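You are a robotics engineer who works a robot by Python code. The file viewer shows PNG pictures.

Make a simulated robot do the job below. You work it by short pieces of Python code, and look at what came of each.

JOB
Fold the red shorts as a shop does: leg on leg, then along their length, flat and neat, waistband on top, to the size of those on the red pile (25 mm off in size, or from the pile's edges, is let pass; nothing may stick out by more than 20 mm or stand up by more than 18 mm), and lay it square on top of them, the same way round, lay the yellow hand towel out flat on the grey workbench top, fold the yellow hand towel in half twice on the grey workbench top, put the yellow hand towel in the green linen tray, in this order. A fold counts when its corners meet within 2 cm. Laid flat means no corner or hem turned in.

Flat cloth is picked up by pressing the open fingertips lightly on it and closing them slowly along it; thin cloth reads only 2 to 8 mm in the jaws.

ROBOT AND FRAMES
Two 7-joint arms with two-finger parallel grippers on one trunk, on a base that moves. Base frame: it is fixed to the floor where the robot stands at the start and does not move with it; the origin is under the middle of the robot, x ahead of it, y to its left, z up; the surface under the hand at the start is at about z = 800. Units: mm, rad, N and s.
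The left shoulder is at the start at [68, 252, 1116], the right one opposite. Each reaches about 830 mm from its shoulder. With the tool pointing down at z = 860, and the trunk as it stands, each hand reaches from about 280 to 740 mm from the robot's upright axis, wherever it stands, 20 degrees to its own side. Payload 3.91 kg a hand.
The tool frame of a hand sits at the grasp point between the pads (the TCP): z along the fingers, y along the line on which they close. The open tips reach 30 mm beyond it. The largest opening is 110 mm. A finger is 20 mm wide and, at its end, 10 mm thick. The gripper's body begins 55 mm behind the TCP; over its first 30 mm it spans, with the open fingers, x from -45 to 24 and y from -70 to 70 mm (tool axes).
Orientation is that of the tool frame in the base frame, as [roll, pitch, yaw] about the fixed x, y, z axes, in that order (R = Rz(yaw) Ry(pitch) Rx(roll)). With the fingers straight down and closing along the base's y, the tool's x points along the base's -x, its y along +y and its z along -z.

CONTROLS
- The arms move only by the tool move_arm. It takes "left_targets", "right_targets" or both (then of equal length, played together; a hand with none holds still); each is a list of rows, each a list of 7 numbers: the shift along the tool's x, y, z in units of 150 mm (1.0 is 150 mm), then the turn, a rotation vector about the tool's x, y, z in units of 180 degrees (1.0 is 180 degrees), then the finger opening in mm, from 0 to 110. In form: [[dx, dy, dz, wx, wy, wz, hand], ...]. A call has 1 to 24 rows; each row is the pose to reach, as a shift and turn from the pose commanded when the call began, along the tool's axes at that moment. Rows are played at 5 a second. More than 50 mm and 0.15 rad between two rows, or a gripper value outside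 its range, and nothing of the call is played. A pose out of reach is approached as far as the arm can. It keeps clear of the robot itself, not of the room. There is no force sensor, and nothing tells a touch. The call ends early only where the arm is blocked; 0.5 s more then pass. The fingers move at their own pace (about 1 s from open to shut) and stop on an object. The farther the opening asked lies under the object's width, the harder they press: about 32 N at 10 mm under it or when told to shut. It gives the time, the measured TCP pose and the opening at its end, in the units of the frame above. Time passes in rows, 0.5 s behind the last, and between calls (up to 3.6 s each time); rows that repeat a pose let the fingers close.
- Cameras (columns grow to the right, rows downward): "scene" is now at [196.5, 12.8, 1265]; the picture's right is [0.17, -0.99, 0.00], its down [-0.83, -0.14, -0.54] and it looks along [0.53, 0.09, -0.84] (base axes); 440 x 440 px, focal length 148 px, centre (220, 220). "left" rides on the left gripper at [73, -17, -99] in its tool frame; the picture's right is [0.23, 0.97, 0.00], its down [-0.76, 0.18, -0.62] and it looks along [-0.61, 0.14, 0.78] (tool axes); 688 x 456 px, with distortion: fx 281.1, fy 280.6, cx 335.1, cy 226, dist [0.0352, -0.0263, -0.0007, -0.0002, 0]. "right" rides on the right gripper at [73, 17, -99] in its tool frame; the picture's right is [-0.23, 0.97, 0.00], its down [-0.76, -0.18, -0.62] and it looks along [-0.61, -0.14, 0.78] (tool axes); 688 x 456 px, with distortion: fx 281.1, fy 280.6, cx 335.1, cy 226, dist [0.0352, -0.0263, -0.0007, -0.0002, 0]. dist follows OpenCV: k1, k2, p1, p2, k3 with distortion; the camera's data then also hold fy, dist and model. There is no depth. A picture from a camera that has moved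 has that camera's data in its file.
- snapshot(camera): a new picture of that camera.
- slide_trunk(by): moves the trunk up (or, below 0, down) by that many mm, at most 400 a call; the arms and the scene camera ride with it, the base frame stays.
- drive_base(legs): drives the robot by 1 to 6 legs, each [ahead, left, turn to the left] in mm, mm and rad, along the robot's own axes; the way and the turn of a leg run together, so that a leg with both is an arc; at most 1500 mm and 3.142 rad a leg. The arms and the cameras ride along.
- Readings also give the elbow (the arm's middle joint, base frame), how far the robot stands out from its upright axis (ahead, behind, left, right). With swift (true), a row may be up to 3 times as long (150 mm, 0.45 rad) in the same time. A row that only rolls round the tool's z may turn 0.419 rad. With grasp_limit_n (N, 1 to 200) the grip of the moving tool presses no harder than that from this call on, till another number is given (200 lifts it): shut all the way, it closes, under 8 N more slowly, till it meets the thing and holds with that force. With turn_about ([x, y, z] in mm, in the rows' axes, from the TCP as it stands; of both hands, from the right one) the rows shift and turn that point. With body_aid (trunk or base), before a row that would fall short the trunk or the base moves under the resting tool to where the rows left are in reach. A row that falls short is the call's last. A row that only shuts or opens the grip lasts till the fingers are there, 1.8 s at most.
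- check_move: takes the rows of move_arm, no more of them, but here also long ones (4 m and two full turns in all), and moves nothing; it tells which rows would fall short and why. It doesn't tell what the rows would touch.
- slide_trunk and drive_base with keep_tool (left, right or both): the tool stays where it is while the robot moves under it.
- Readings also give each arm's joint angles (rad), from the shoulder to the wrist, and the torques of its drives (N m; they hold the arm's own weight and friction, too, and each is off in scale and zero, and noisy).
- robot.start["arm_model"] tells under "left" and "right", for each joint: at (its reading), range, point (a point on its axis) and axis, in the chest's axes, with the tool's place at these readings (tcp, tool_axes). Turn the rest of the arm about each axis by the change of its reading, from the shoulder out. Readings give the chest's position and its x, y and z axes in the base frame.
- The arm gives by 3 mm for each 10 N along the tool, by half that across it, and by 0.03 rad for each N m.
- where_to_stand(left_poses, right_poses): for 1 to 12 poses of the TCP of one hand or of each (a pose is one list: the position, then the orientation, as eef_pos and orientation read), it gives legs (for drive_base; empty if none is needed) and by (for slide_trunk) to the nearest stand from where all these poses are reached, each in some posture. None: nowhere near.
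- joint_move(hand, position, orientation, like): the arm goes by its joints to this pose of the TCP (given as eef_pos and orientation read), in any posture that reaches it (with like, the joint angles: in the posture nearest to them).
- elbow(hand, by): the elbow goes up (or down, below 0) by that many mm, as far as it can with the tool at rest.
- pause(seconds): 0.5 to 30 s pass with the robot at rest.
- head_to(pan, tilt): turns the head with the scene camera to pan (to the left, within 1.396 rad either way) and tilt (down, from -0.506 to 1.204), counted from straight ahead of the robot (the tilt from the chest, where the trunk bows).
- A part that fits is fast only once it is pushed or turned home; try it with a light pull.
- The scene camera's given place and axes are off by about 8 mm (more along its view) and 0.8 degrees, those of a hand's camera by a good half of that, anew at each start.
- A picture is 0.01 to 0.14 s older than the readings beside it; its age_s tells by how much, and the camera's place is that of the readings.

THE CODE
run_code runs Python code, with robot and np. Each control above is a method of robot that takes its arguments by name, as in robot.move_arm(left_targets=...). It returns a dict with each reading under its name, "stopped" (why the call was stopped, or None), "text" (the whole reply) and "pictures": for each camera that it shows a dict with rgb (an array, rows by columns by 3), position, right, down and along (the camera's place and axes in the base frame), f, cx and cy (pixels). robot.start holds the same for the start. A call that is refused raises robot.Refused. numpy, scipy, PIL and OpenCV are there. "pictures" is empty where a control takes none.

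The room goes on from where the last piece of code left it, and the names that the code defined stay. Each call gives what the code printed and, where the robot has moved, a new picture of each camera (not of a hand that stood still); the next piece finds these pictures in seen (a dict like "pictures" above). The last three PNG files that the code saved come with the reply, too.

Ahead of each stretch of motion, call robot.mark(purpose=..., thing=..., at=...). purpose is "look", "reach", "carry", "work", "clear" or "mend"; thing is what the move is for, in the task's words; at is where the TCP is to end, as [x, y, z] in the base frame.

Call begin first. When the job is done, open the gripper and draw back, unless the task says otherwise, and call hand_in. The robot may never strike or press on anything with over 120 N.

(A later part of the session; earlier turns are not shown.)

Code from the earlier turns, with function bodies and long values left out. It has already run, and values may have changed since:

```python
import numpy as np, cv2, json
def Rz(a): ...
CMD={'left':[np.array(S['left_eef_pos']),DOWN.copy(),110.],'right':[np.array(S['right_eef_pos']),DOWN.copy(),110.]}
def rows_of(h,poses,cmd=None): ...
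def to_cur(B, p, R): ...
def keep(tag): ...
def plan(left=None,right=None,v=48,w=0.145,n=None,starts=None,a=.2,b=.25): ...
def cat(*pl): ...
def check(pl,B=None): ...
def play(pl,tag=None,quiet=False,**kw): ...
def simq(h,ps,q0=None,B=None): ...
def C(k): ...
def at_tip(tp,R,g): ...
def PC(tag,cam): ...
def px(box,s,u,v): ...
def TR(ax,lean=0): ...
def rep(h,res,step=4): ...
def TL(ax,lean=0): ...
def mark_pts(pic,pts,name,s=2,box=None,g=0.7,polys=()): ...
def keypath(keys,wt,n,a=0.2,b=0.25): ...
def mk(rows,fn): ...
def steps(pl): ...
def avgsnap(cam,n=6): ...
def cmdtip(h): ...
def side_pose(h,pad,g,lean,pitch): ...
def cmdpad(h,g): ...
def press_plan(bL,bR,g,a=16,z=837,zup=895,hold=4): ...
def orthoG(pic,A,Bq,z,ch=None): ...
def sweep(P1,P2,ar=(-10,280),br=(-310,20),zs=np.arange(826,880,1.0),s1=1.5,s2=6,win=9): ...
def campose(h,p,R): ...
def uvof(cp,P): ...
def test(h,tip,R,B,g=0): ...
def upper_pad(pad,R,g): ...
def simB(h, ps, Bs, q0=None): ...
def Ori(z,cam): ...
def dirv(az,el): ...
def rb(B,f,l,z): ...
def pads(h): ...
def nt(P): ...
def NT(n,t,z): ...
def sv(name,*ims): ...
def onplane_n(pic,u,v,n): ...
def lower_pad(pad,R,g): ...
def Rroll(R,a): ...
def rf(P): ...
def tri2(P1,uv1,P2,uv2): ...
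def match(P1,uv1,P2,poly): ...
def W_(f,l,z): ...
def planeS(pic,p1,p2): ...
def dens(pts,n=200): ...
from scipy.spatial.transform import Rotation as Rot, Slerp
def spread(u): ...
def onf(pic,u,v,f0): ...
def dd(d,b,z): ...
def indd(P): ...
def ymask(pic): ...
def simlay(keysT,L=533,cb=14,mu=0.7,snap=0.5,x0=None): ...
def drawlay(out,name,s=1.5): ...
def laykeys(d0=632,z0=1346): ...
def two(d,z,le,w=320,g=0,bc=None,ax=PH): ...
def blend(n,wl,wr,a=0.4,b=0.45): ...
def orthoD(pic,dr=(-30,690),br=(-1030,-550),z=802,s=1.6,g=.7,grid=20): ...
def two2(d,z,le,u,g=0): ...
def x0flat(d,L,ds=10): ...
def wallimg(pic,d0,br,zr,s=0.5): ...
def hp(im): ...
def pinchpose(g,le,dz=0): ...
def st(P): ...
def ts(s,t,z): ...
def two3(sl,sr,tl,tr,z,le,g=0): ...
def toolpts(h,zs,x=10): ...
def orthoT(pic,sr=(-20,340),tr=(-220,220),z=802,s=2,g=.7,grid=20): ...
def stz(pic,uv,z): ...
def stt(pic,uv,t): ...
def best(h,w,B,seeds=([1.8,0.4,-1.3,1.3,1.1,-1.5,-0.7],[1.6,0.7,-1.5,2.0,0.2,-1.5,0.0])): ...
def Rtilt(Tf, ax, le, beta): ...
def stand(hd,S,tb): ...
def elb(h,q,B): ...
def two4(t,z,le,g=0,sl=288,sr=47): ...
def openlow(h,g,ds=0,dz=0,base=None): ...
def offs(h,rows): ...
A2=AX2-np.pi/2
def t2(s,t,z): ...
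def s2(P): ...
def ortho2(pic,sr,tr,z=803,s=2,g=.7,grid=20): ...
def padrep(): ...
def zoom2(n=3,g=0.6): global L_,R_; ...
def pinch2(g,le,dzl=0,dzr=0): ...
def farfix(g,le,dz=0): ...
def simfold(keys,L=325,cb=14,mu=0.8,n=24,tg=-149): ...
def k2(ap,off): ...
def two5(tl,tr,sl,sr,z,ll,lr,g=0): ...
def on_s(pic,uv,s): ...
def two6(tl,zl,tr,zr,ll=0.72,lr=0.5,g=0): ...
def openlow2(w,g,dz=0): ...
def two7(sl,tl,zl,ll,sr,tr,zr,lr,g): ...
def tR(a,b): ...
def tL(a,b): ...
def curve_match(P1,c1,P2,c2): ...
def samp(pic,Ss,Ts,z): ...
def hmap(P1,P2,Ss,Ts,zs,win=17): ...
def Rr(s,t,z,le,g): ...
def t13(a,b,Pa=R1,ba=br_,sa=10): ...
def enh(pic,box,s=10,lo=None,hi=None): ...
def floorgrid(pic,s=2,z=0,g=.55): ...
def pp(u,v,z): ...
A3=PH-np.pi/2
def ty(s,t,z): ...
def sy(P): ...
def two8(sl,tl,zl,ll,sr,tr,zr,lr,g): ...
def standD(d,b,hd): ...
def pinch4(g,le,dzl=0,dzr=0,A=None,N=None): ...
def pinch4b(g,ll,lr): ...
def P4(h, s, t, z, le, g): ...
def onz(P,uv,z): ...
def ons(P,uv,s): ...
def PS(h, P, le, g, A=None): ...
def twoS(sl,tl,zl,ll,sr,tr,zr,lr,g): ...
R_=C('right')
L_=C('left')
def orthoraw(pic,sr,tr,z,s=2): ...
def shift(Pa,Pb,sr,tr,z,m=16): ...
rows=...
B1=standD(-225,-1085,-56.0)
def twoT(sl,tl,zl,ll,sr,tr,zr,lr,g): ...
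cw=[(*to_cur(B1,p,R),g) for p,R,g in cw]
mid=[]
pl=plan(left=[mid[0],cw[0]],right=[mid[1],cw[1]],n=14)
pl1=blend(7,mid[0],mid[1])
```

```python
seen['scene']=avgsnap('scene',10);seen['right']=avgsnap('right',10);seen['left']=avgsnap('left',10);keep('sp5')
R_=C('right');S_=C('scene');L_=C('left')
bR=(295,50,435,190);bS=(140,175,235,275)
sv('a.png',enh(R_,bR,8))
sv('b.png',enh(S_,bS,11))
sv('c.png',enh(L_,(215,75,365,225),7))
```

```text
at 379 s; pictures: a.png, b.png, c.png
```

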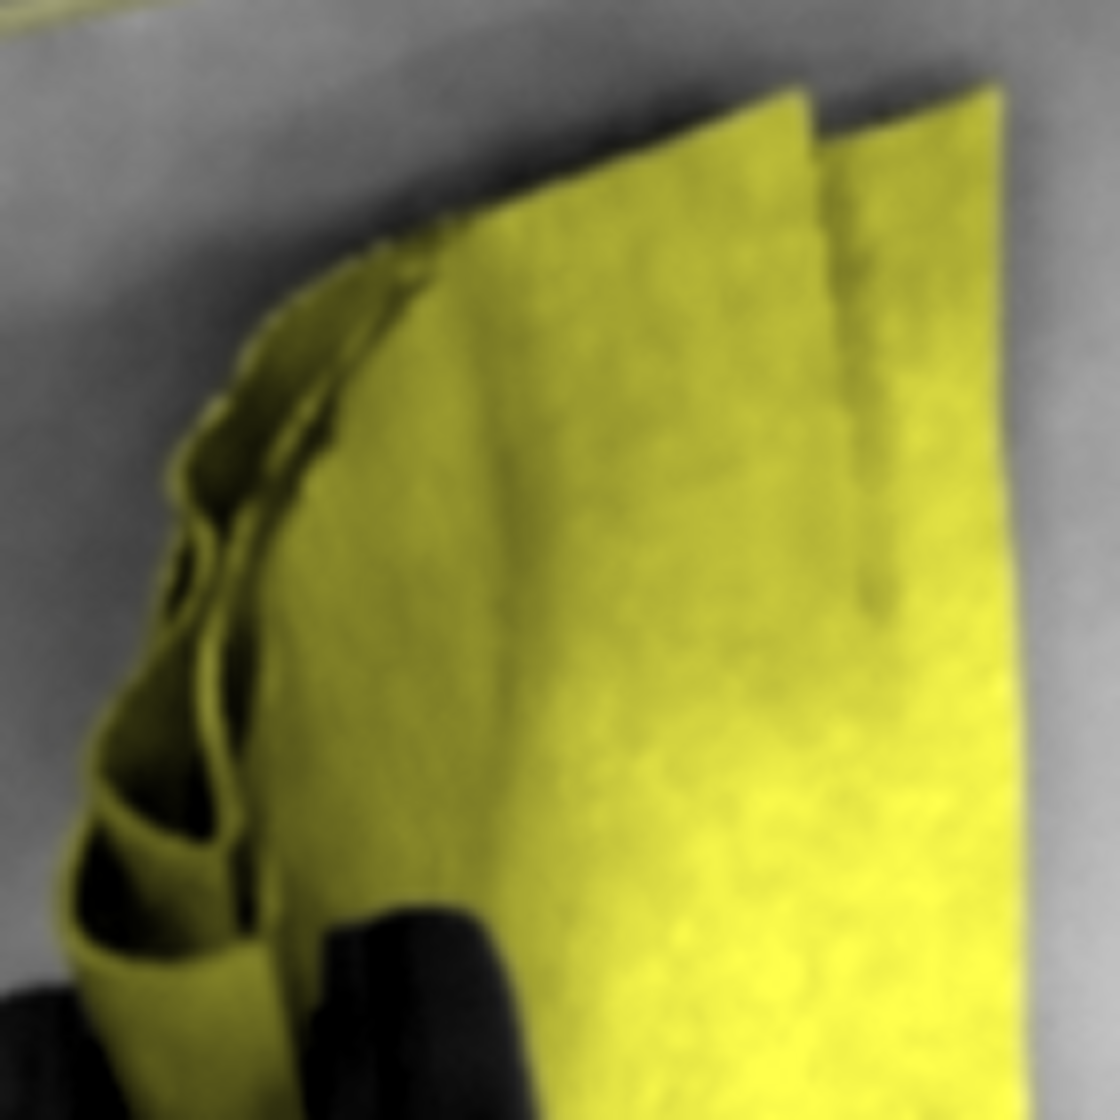

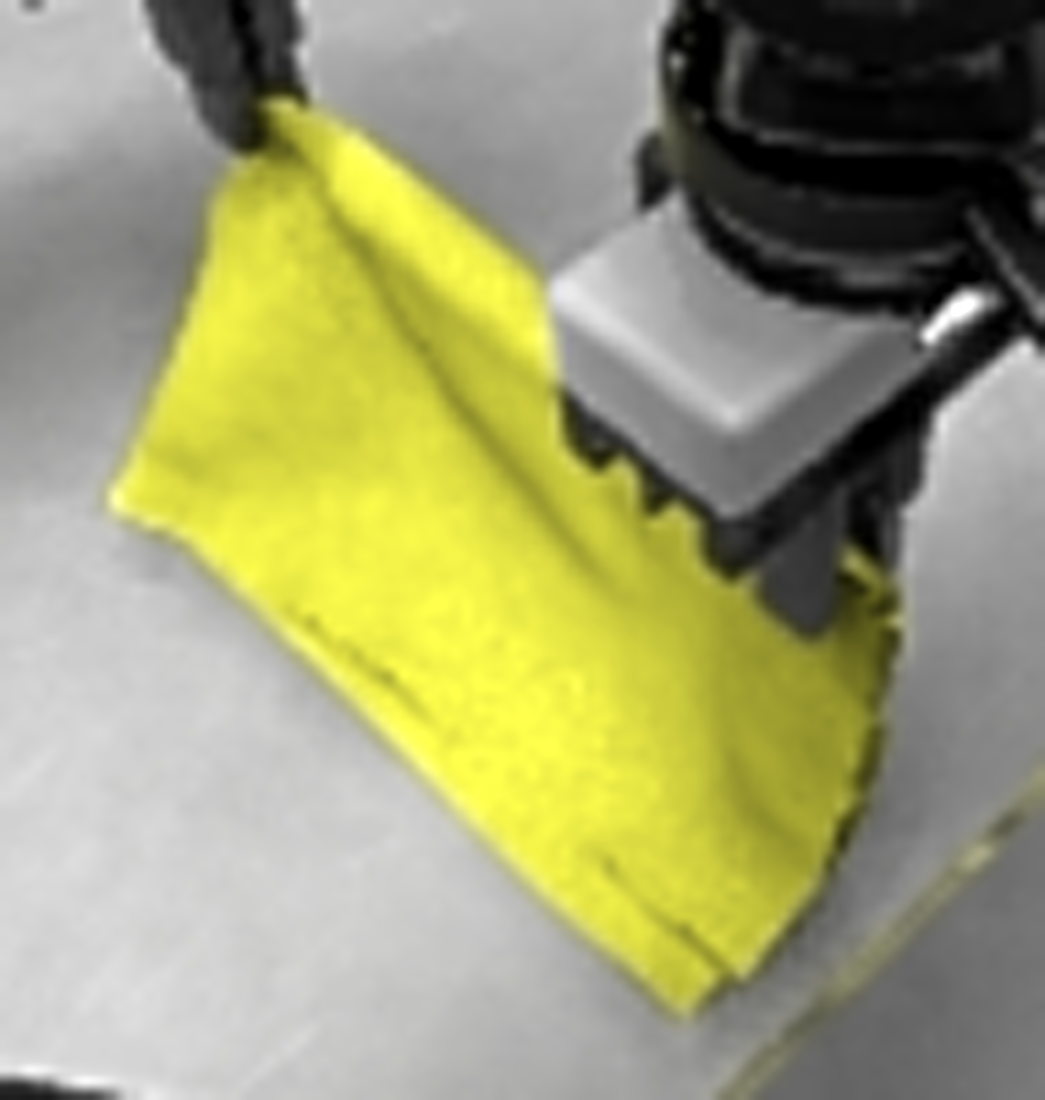

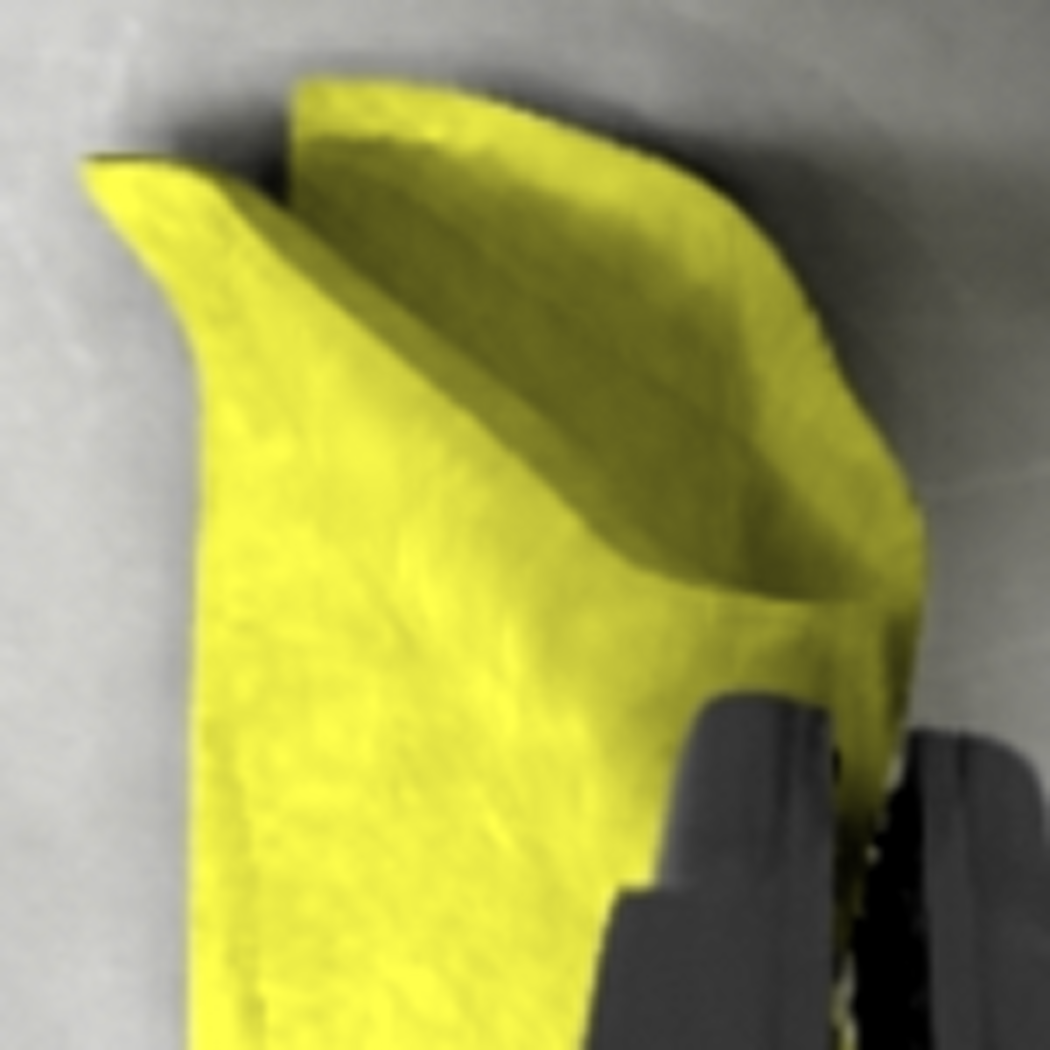

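```python
for k,(a,b) in {'B':((803,86),(742,982)),'C':((1002,82),(688,1020))}.items():
    P,e=tri2(R_,px(bR,8,*a),S_,px(bS,11,*b));print(k,s2(P),round(e,1),[s2(onz(R_,px(bR,8,*a),z)).tolist() for z in(806,813)])
for t,pts in(('sp2',((643,64),(664,65))),('sp3',((628,65),(650,67))),('sp4',((586,59),(610,60)))):
    P=PC(t,'right');print(t,s2(onz(P,pts[0],813.5)),s2(onz(P,pts[1],807.5)))
P,e=tri2(L_,px((215,75),7,82,158),S_,px(bS,11,108,505));print('far upper',s2(P),e,'far lower',s2(onz(L_,px((215,75),7,293,75),805)))
sv('a.png',enh(PC('sp4','right'),(285,120,365,200),9),enh(PC('sp5','right'),(285,120,365,200),9))
```

```text
B [  0.3 104.8 807.6] 1.3 [[1.3, 105.3, 806.0], [-0.1, 103.6, 813.0]]
C [  4.5 122.6 809.8] 2.0 [[6.3, 123.9, 806.0], [4.8, 121.8, 813.0]]
sp2 [ -1.9 175.3 813.5] [  4.1 195.1 807.5]
sp3 [ -0.9 178.3 813.5] [  6.1 199.  807.5]
sp4 [ -1.  177.2 813.5] [  5.7 197.9 807.5]
far upper [267.2 125.3 811.8] 0.3866867325790991 far lower [279.3 103.4 805. ]
at 379 s; pictures: a.png
```

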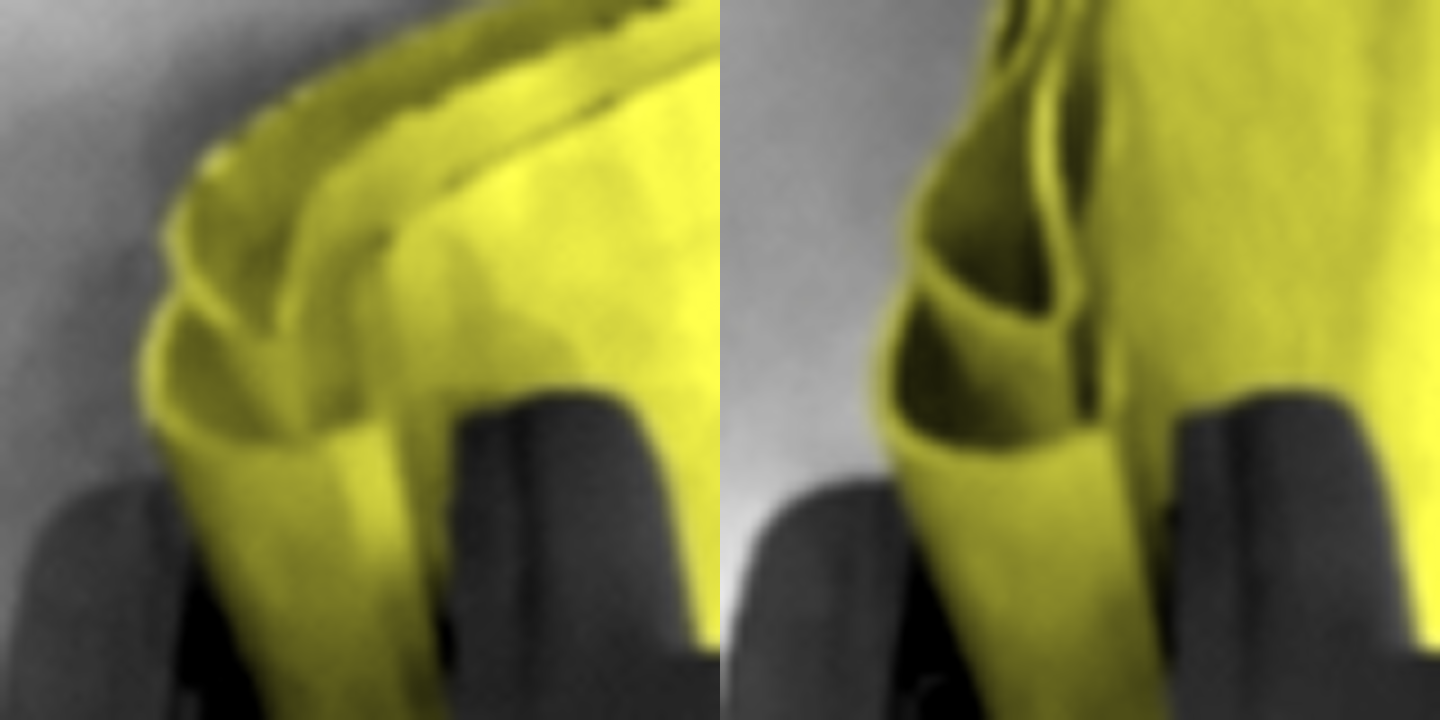

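```python
pl=blend(8,cw[0],cw[1]);steps(pl)
r=play(pl,tag='sp6');padrep()
for c in('right','left','scene'): seen[c]=avgsnap(c,8)
keep('sp6');R_=C('right');S_=C('scene');L_=C('left')
sv('a.png',enh(R_,(280,70,420,210),7),enh(L_,(260,70,400,210),7))
sv('b.png',mark_pts(S_,[],None,s=8,box=(120,120,250,260),g=.6))
```

```text
left rows 8 max step 24.1 mm 0.014 rad
right rows 8 max step 24.5 mm 0.016 rad
t 380.9 stopped None
left pos [ 639.  -235.2 1069.2] err [-3.1 -0.7  4.2] gap 4.5 q [2.23, 0.88, -1.42, 1.62, 1.68, -1.85, -1.41]
right pos [ 409.  -260.  1067.5] err [-0.4 -1.1  1.5] gap 12.7 q [2.25, -0.13, -1.37, 1.46, 1.74, -1.76, 0.64]
left [[319.6, 33.3, 1039.2], [319.8, 37.8, 1039.2]] [-1.3  6.9  0.4] [ 0.   -0.02  0.  ]
right [[89.0, 59.1, 1037.5], [88.3, 46.5, 1037.5]] [-2.8  3.4 -0.9] [ 0.   -0.01  0.01]
at 394 s; pictures: scene, right, left, a.png, b.png
```

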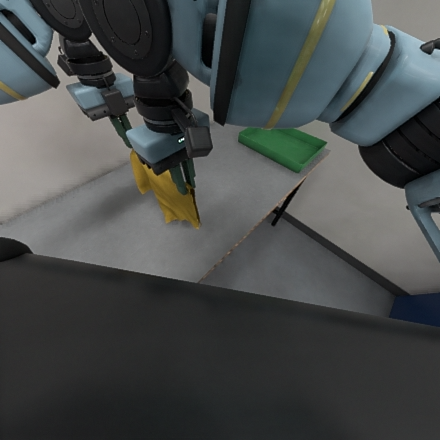

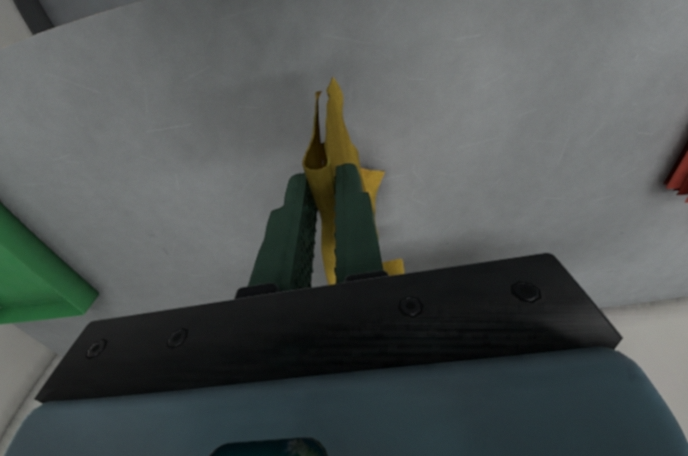

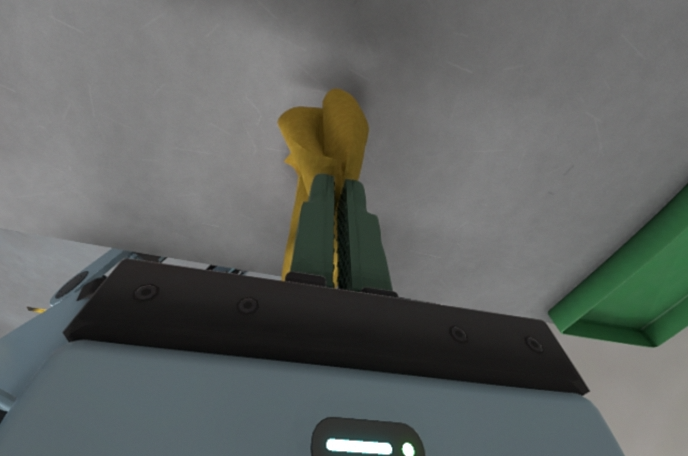

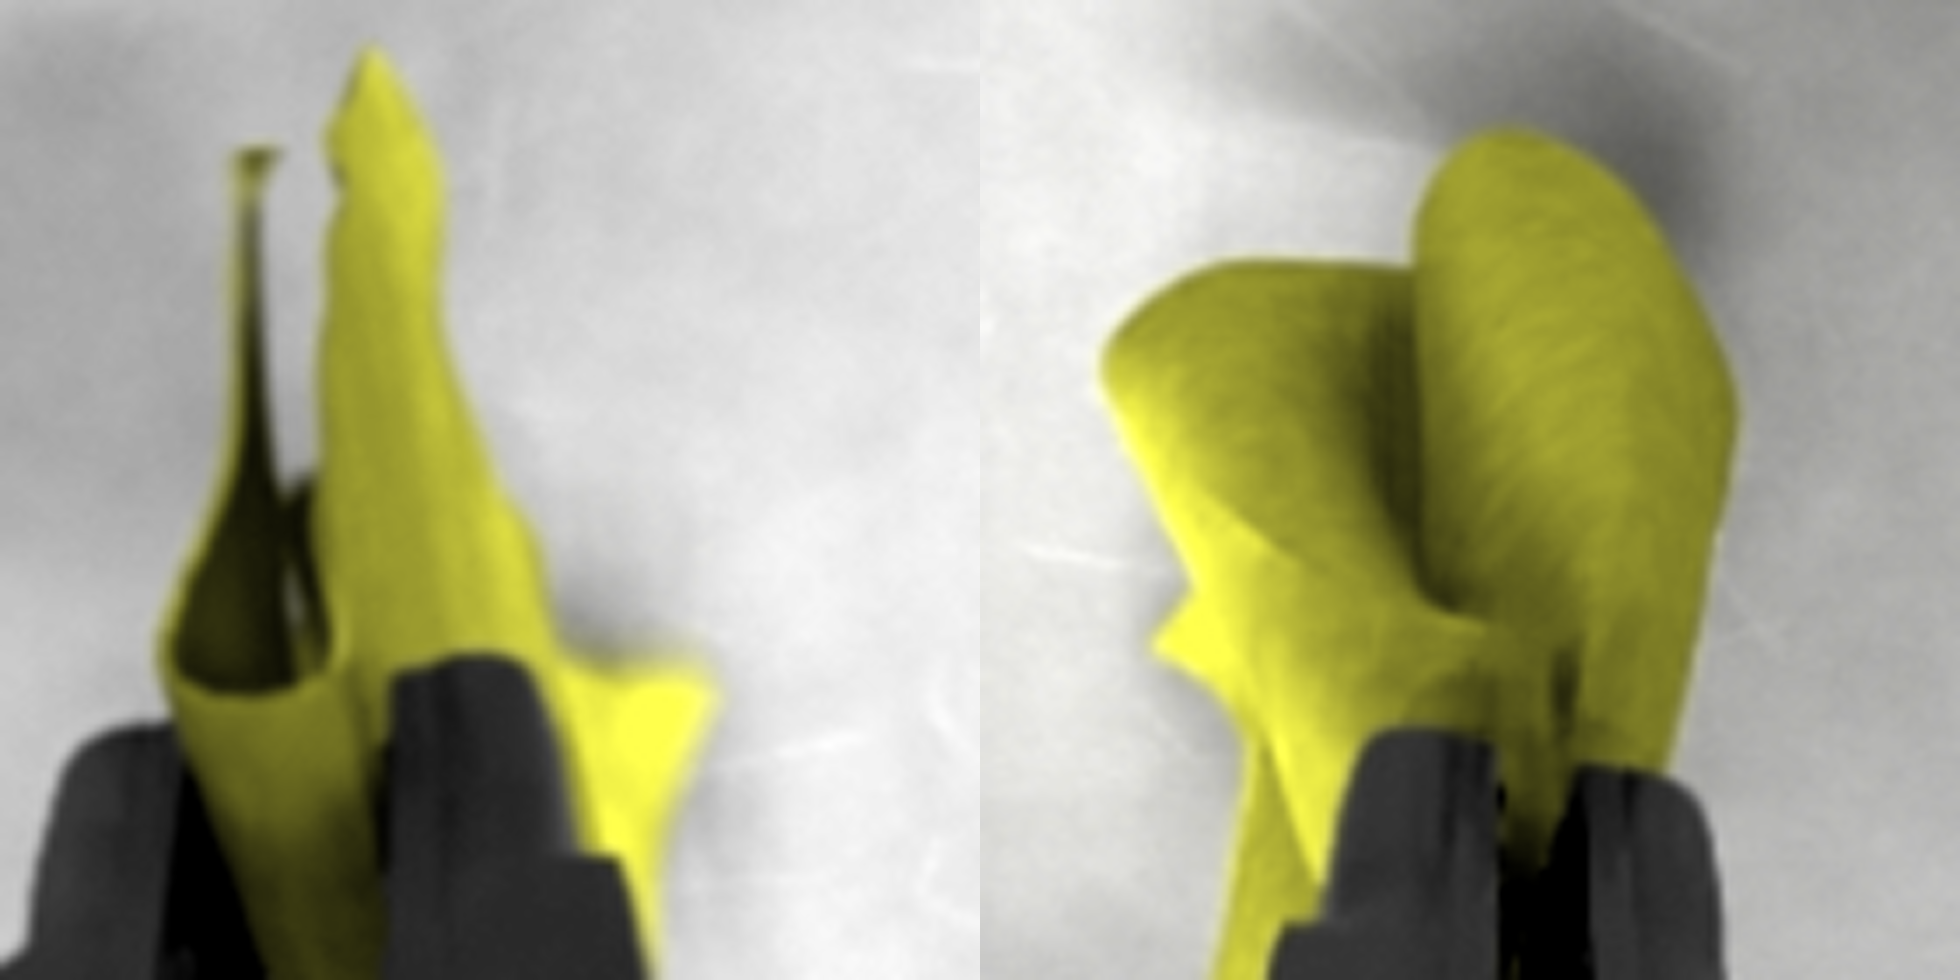

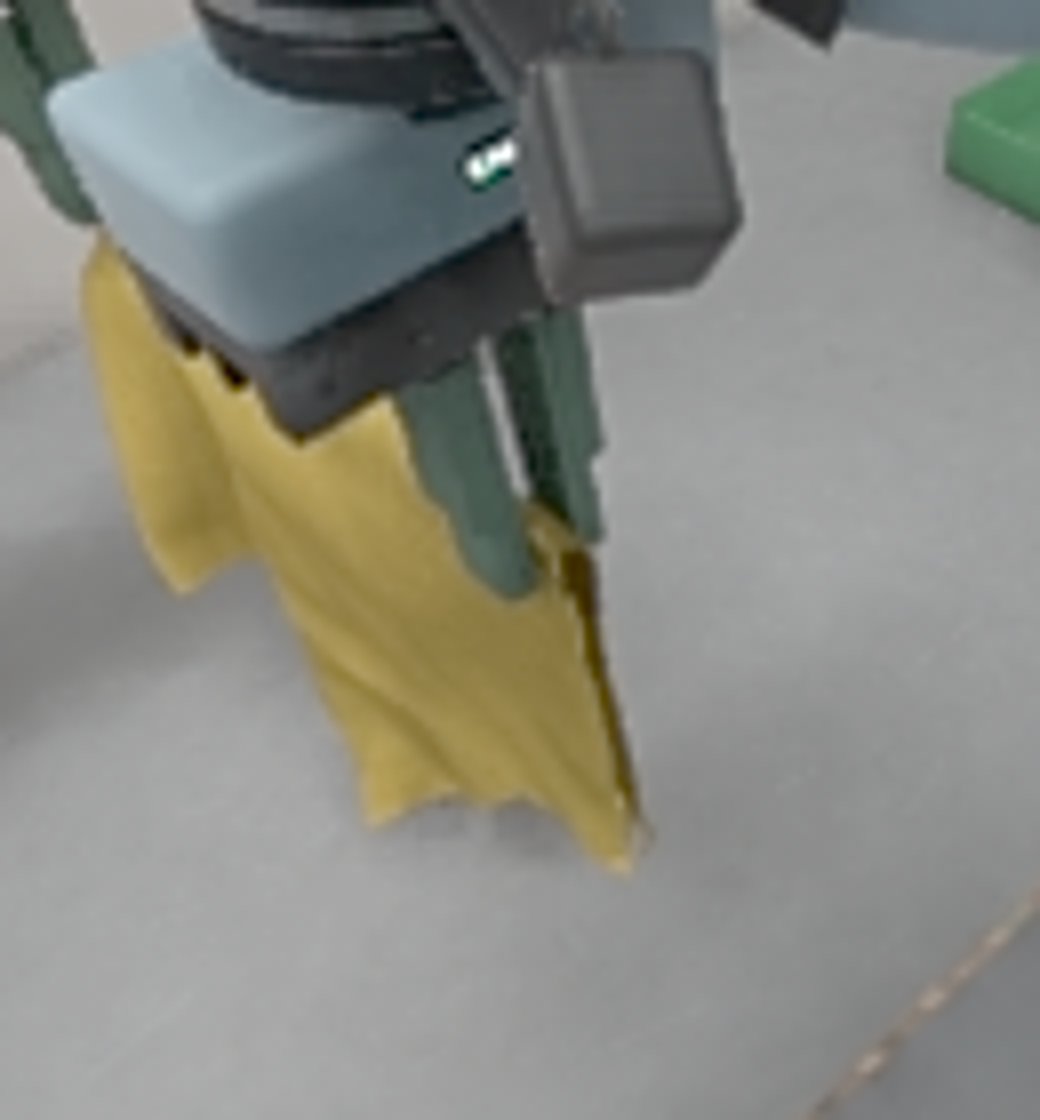

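```python
for c in('right','left','scene'): seen[c]=avgsnap(c,12)
keep('sp6');R_=C('right');S_=C('scene');L_=C('left')
bR=(290,65,430,295);bL=(260,75,400,305);bS=(120,135,215,240)
sv('a.png',mark_pts(R_,[],None,s=5,box=bR,g=.55),mark_pts(L_,[],None,s=5,box=bL,g=.55))
sv('b.png',enh(S_,bS,10))
for nm,P,uv in(('R1',R_,(384,172)),('R2',R_,(403,260)),('L1',L_,(285,161)),('S1',S_,(166,223)),('S2',S_,(181,221)),('S3',S_,(198,229)),('S4',S_,(143,194))):
    print(nm,[s2(onz(P,uv,z)).tolist() for z in(803,830,880)])
```

```text
R1 [[221.2, 89.3, 803.0], [206.1, 88.3, 830.0], [178.0, 86.4, 880.0]]
R2 [[408.5, 91.1, 803.0], [379.4, 90.0, 830.0], [325.6, 87.8, 880.0]]
L1 [[225.2, 90.0, 803.0], [238.0, 87.0, 830.0], [261.7, 81.6, 880.0]]
S1 [[218.1, 91.4, 803.0], [198.9, 96.4, 830.0], [163.3, 105.8, 880.0]]
S2 [[182.3, 49.9, 803.0], [165.2, 57.3, 830.0], [133.5, 71.1, 880.0]]
S3 [[110.2, 33.3, 803.0], [97.2, 41.7, 830.0], [73.2, 57.3, 880.0]]
S4 [[404.3, 62.7, 803.0], [374.3, 69.4, 830.0], [318.8, 81.9, 880.0]]
at 394 s; pictures: a.png, b.png
```

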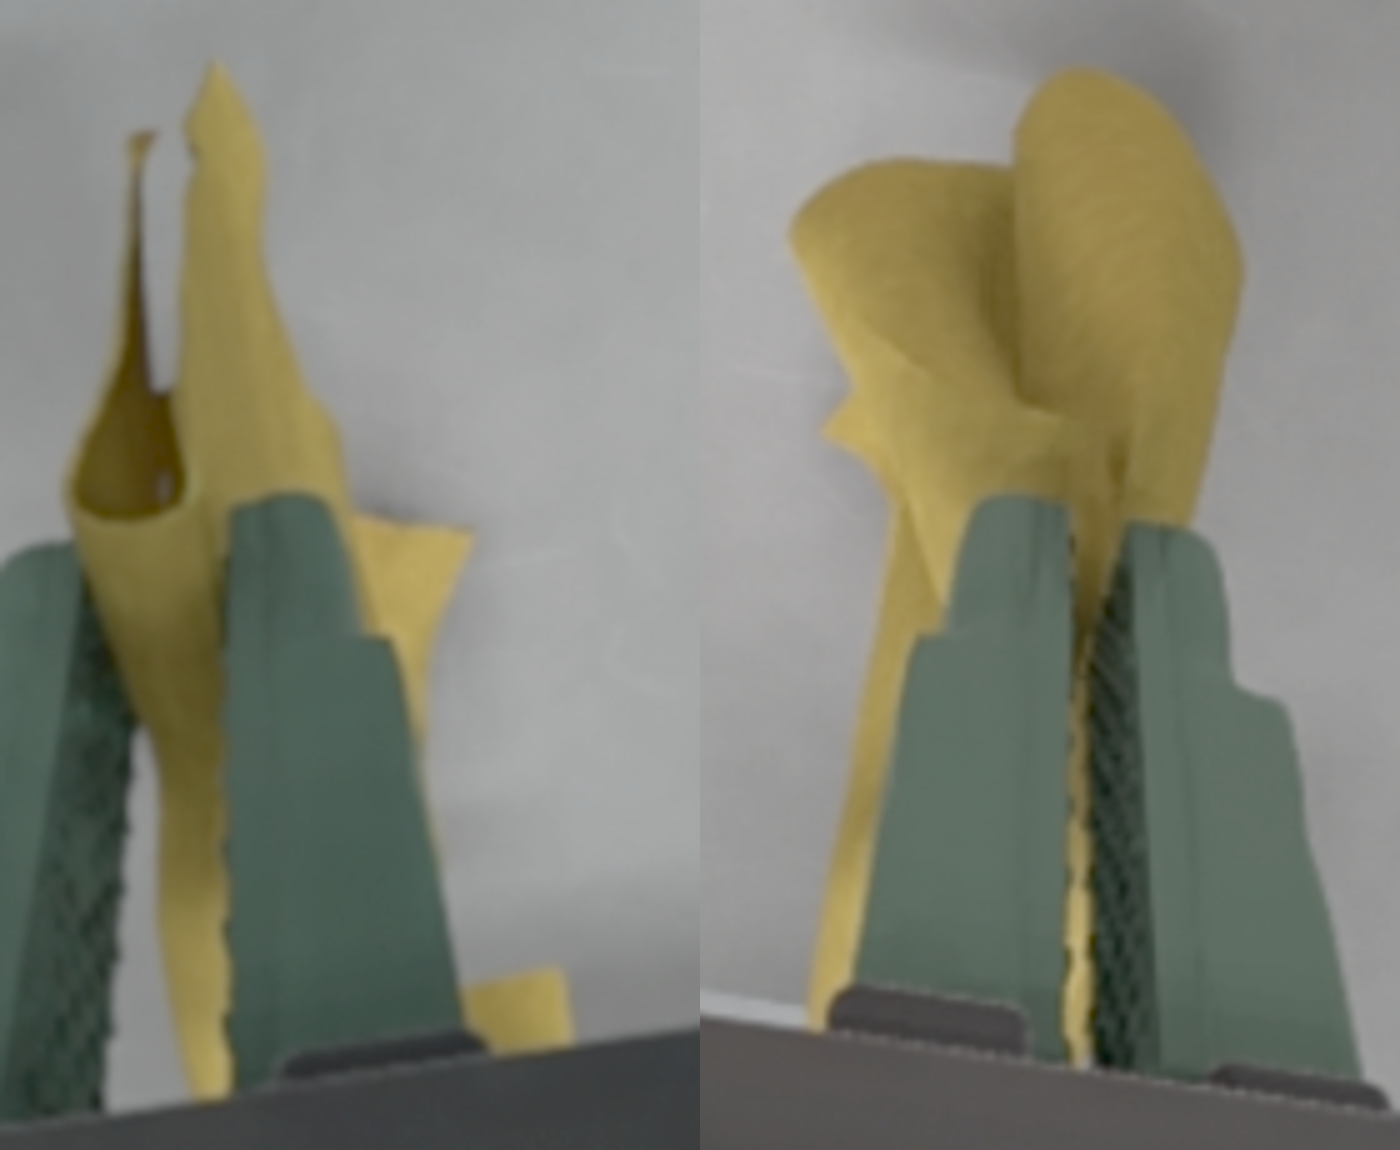

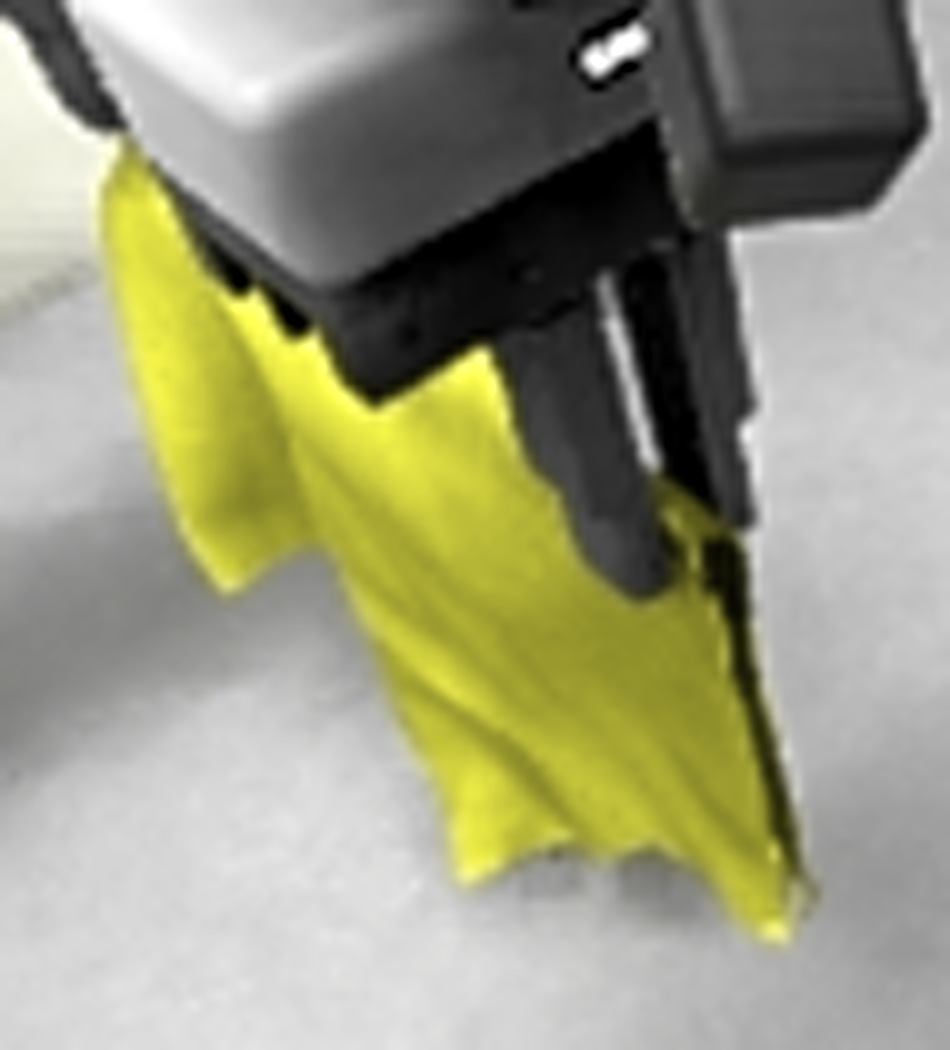

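```python
bR2=(305,68,350,128);bS2=(185,205,210,238)
sv('a.png',enh(R_,bR2,14),enh(S_,bS2,25))
for k,(a,b) in {'A':((319,91.5),(201.3,224.3)),'B':((332.5,76.5),(197.8,229))}.items():
    P,e=tri2(R_,a,S_,b);print(k,s2(P),round(e,1))
for sp in(150,135,120,105):
    wl,wr=two7(60+sp,120,900,0.05,60,120,900,0.05,40)
    print(sp,robot.check_move(left_targets=rows_of('left',[wl]),right_targets=rows_of('right',[wr]))['text'])
```

```text
A [ 75.9  41.8 884.6] 3.0
B [ 68.5  59.6 889.1] 2.4
150 every row is in reach
135 every row is in reach
120 every row is in reach
105 every row is in reach
at 394 s; pictures: scene, a.png
```

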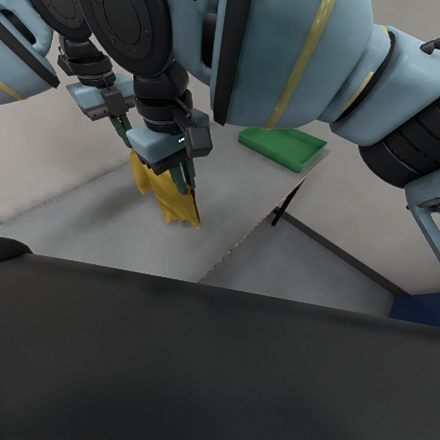

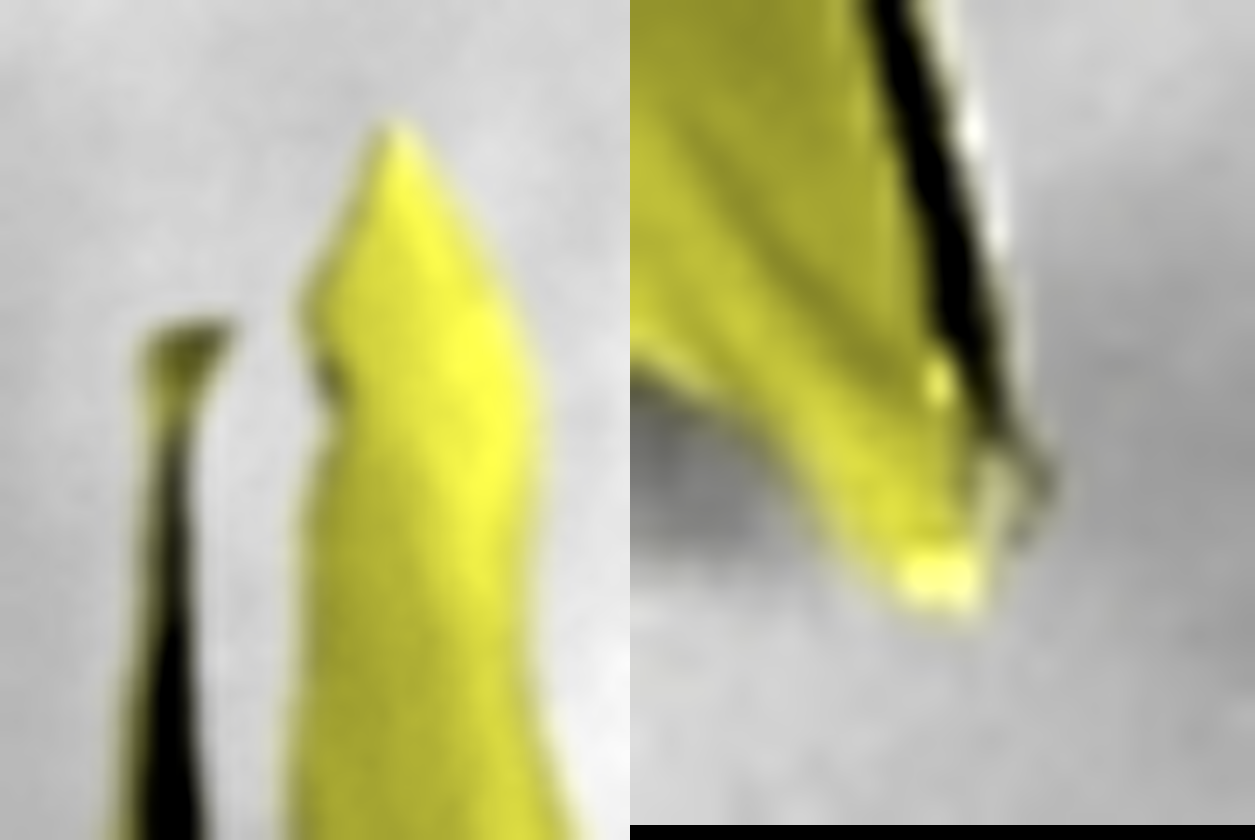

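```python
print([s2(CMD[h][0]+30*CMD[h][1][:,2]) for h in CMD])
def twoU(sl,tl,zl,ll,sr,tr,zr,lr,g): return PS('left',t2(sl,tl,zl),ll,g,A2-0.07),PS('right',t2(sr,tr,zr),lr,g,A2-0.07)
keys=[(322,38,1035,0,89,56,1036,0,0),(305,22,985,0.03,72,40,985,0.03,0),(296,-5,950,0.08,63,13,950,0.08,0),(290,-45,915,0.12,57,-28,915,0.14,0),(286,-90,865,0.15,53,-73,865,0.2,0),(284,-128,818,0.15,51,-111,818,0.25,0)]
rows=keypath(keys,[0,0,0,0,1,1,1,0,0],16)
pl=mk(rows,twoU);steps(pl);check(pl)
for h in pl: rep(h,simq(h,pl[h]))
```

```text
[array([ 322.3,   35.8, 1035. ]), array([  89. ,   53.7, 1036. ])]
left rows 16 max step 21.1 mm 0.024 rad
right rows 16 max step 20.9 mm 0.025 rad
rows 16 | every row is in reach
left maxerr 0.0 minmargin [0.75 0.88 1.04 0.85 1.18 0.17 1.49] maxstep 0.07 end [ 1.88  0.48 -1.53  1.13  1.44 -1.32 -1.52]
right maxerr 0.0 minmargin [0.72 0.28 0.8  0.89 1.12 0.26 2.32] maxstep 0.04 end [ 1.99  0.1  -1.77  1.49  1.29 -1.47  0.47]
at 394 s; pictures: scene
```

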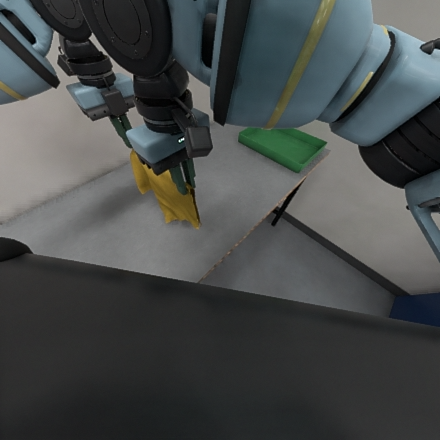

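```python
robot.mark(purpose='mend',thing='yellow hand towel',at=[float(x) for x in pl['right'][-1][0]])
r=play(pl,tag='al1');padrep()
for c in('right','left','scene'): seen[c]=avgsnap(c,8)
keep('al1');R_=C('right');S_=C('scene');L_=C('left')
sv('a.png',ortho2(S_,(-20,380),(-180,180),z=806,s=2.4,g=.6,grid=20),ortho2(R_,(-20,380),(-180,180),z=806,s=2.4,g=.6,grid=20))
sv('b.png',ortho2(L_,(-20,380),(-180,180),z=806,s=2.4,g=.6,grid=20))
```

```text
t 397.7 stopped None
left pos [ 632.9 -400.7  851.1] err [-0.9 -0.2  3.1] gap 4.6 q [1.88, 0.48, -1.52, 1.14, 1.41, -1.33, -1.5]
right pos [ 402.7 -425.2  847.9] err [ 1.5 -2.4  0.2] gap 13.0 q [1.99, 0.1, -1.76, 1.48, 1.29, -1.47, 0.46]
left [[283.4, -132.8, 821.8], [283.7, -128.2, 821.1]] [ 0.1  2.2 -4.9] [ 0.01 -0.02 -0.  ]
right [[51.6, -122.3, 820.4], [52.5, -109.7, 817.2]] [-0.5  1.1 -2.6] [ 0.   -0.01  0.  ]
at 398 s; pictures: scene, right, left, a.png, b.png
```

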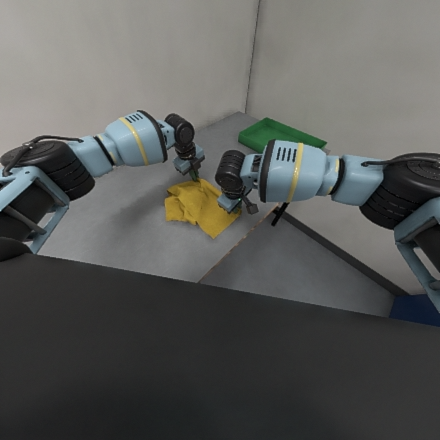

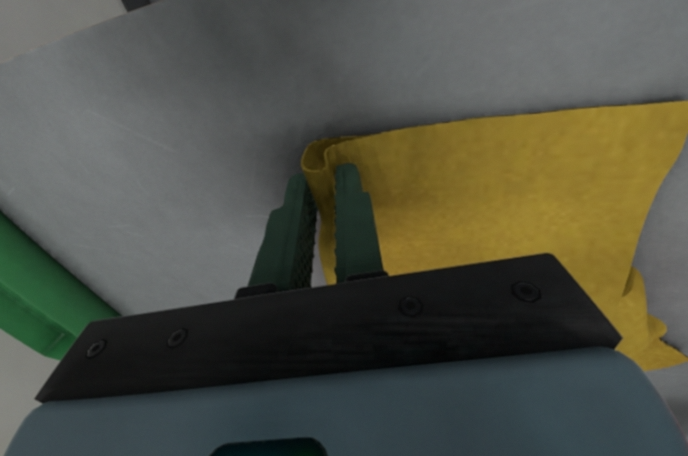

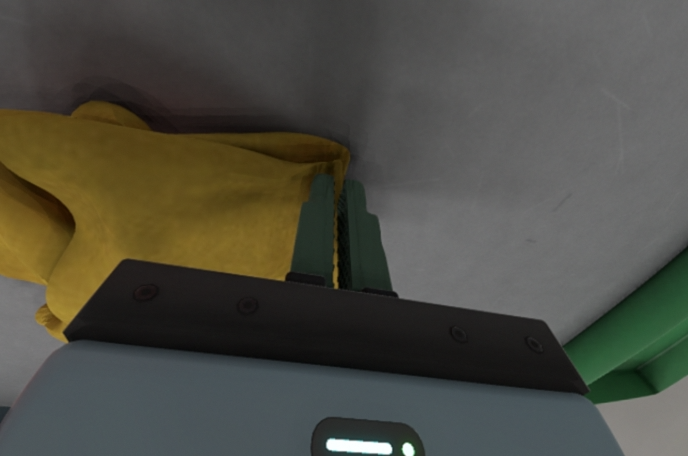

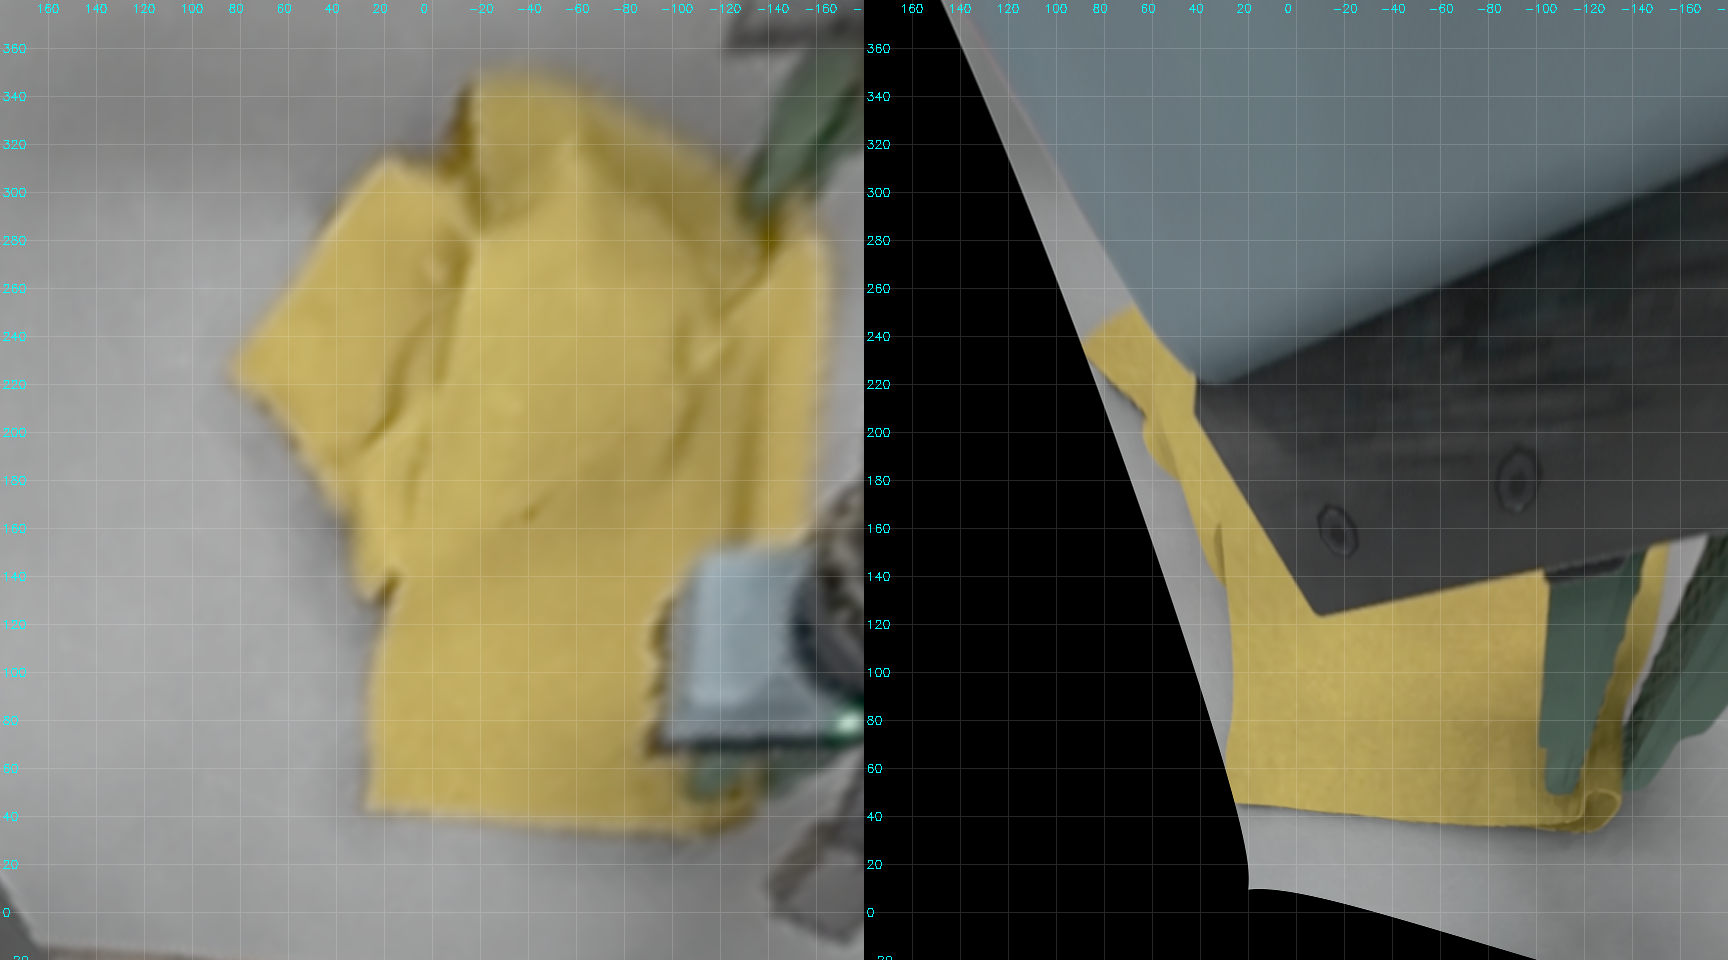

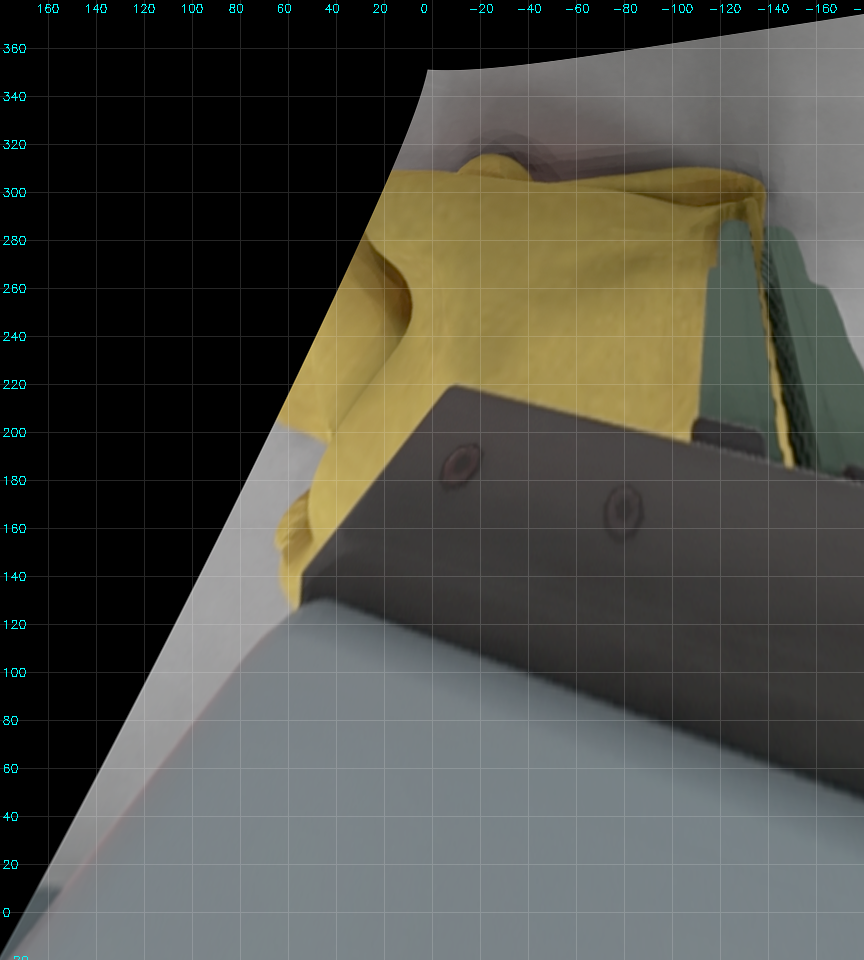

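```python
def PN(P,ax,le,g,Tf=TR):
    # pose with the pinning pad's tip at P; ax points from the scooping finger to the pinning one
    Fv=np.array([np.cos(ax),np.sin(ax),0]);R=Tf(ax,le);y=-R[:,1]*np.sign(R[:,1]@Fv)
    return at_tip(np.array(P)+y*max(g,4)/2,R,g)
AC=A2-0.66;AB=A2-0.06
op=mk([(284,-128,819,0.15,51,-111,819,0.25,g) for g in(16,30)],twoU)
up=twoU(284,-126,850,0.12,51,-109,845,0.2,36)
wl=PN(t2(219,51,858),AC,0.04,46);wr=PN(t2(58,0,846),AB,0.25,40)
ml=(t2(262,-40,922),Rz(1.2)@TL(A2,0.05),42)
mr=PN(t2(55,-60,858),AB,0.22,38)
st0={'left':op['left'][-1],'right':op['right'][-1]}
pl=cat(op,plan(left=[up[0],ml,wl],right=[up[1],mr,wr],starts=st0));steps(pl);check(pl)
for h in pl: rep(h,simq(h,pl[h]))
print([s2(w[0]+30*w[1][:,2]).tolist() for w in pl['left']])
```

```text
left rows 25 max step 18.8 mm 0.142 rad
right rows 25 max step 12.5 mm 0.015 rad
rows 25 | every row is in reach
left maxerr 0.0 minmargin [0.99 0.82 1.06 0.5  1.39 0.4  1.45] maxstep 0.18 end [ 1.83  0.98 -1.44  2.01  1.44 -1.53  1.41]
right maxerr 0.0 minmargin [0.94 0.31 0.8  0.86 1.5  0.42 2.21] maxstep 0.03 end [ 2.01 -0.09 -1.74  1.66  1.33 -1.59  0.79]
[[283.4, -135.9, 820.2], [283.0, -142.8, 821.2], [282.9, -143.4, 833.3], [282.7, -143.8, 852.0], [282.8, -142.7, 858.6], [282.3, -138.4, 866.3], [280.9, -130.0, 873.6], [279.0, -118.7, 879.5], [276.5, -105.3, 884.1], [273.7, -90.5, 887.6], [270.7, -75.3, 889.9], [267.7, -60.3, 891.3], [264.7, -46.5, 892.0], [261.8, -34.3, 891.9], [258.8, -22.5, 891.1], [255.7, -10.6, 889.5], [252.4, 1.4, 887.0], [249.1, 13.4, 883.7], [245.7, 25.6, 879.4], [242.3, 37.7, 874.4], [239.2, 48.2, 869.3], [236.8, 56.7, 864.7], [234.9, 63.0, 861.0], [233.7, 67.1, 858.4], [233.1, 69.2, 857.1]]
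at 398 s; pictures: scene
```

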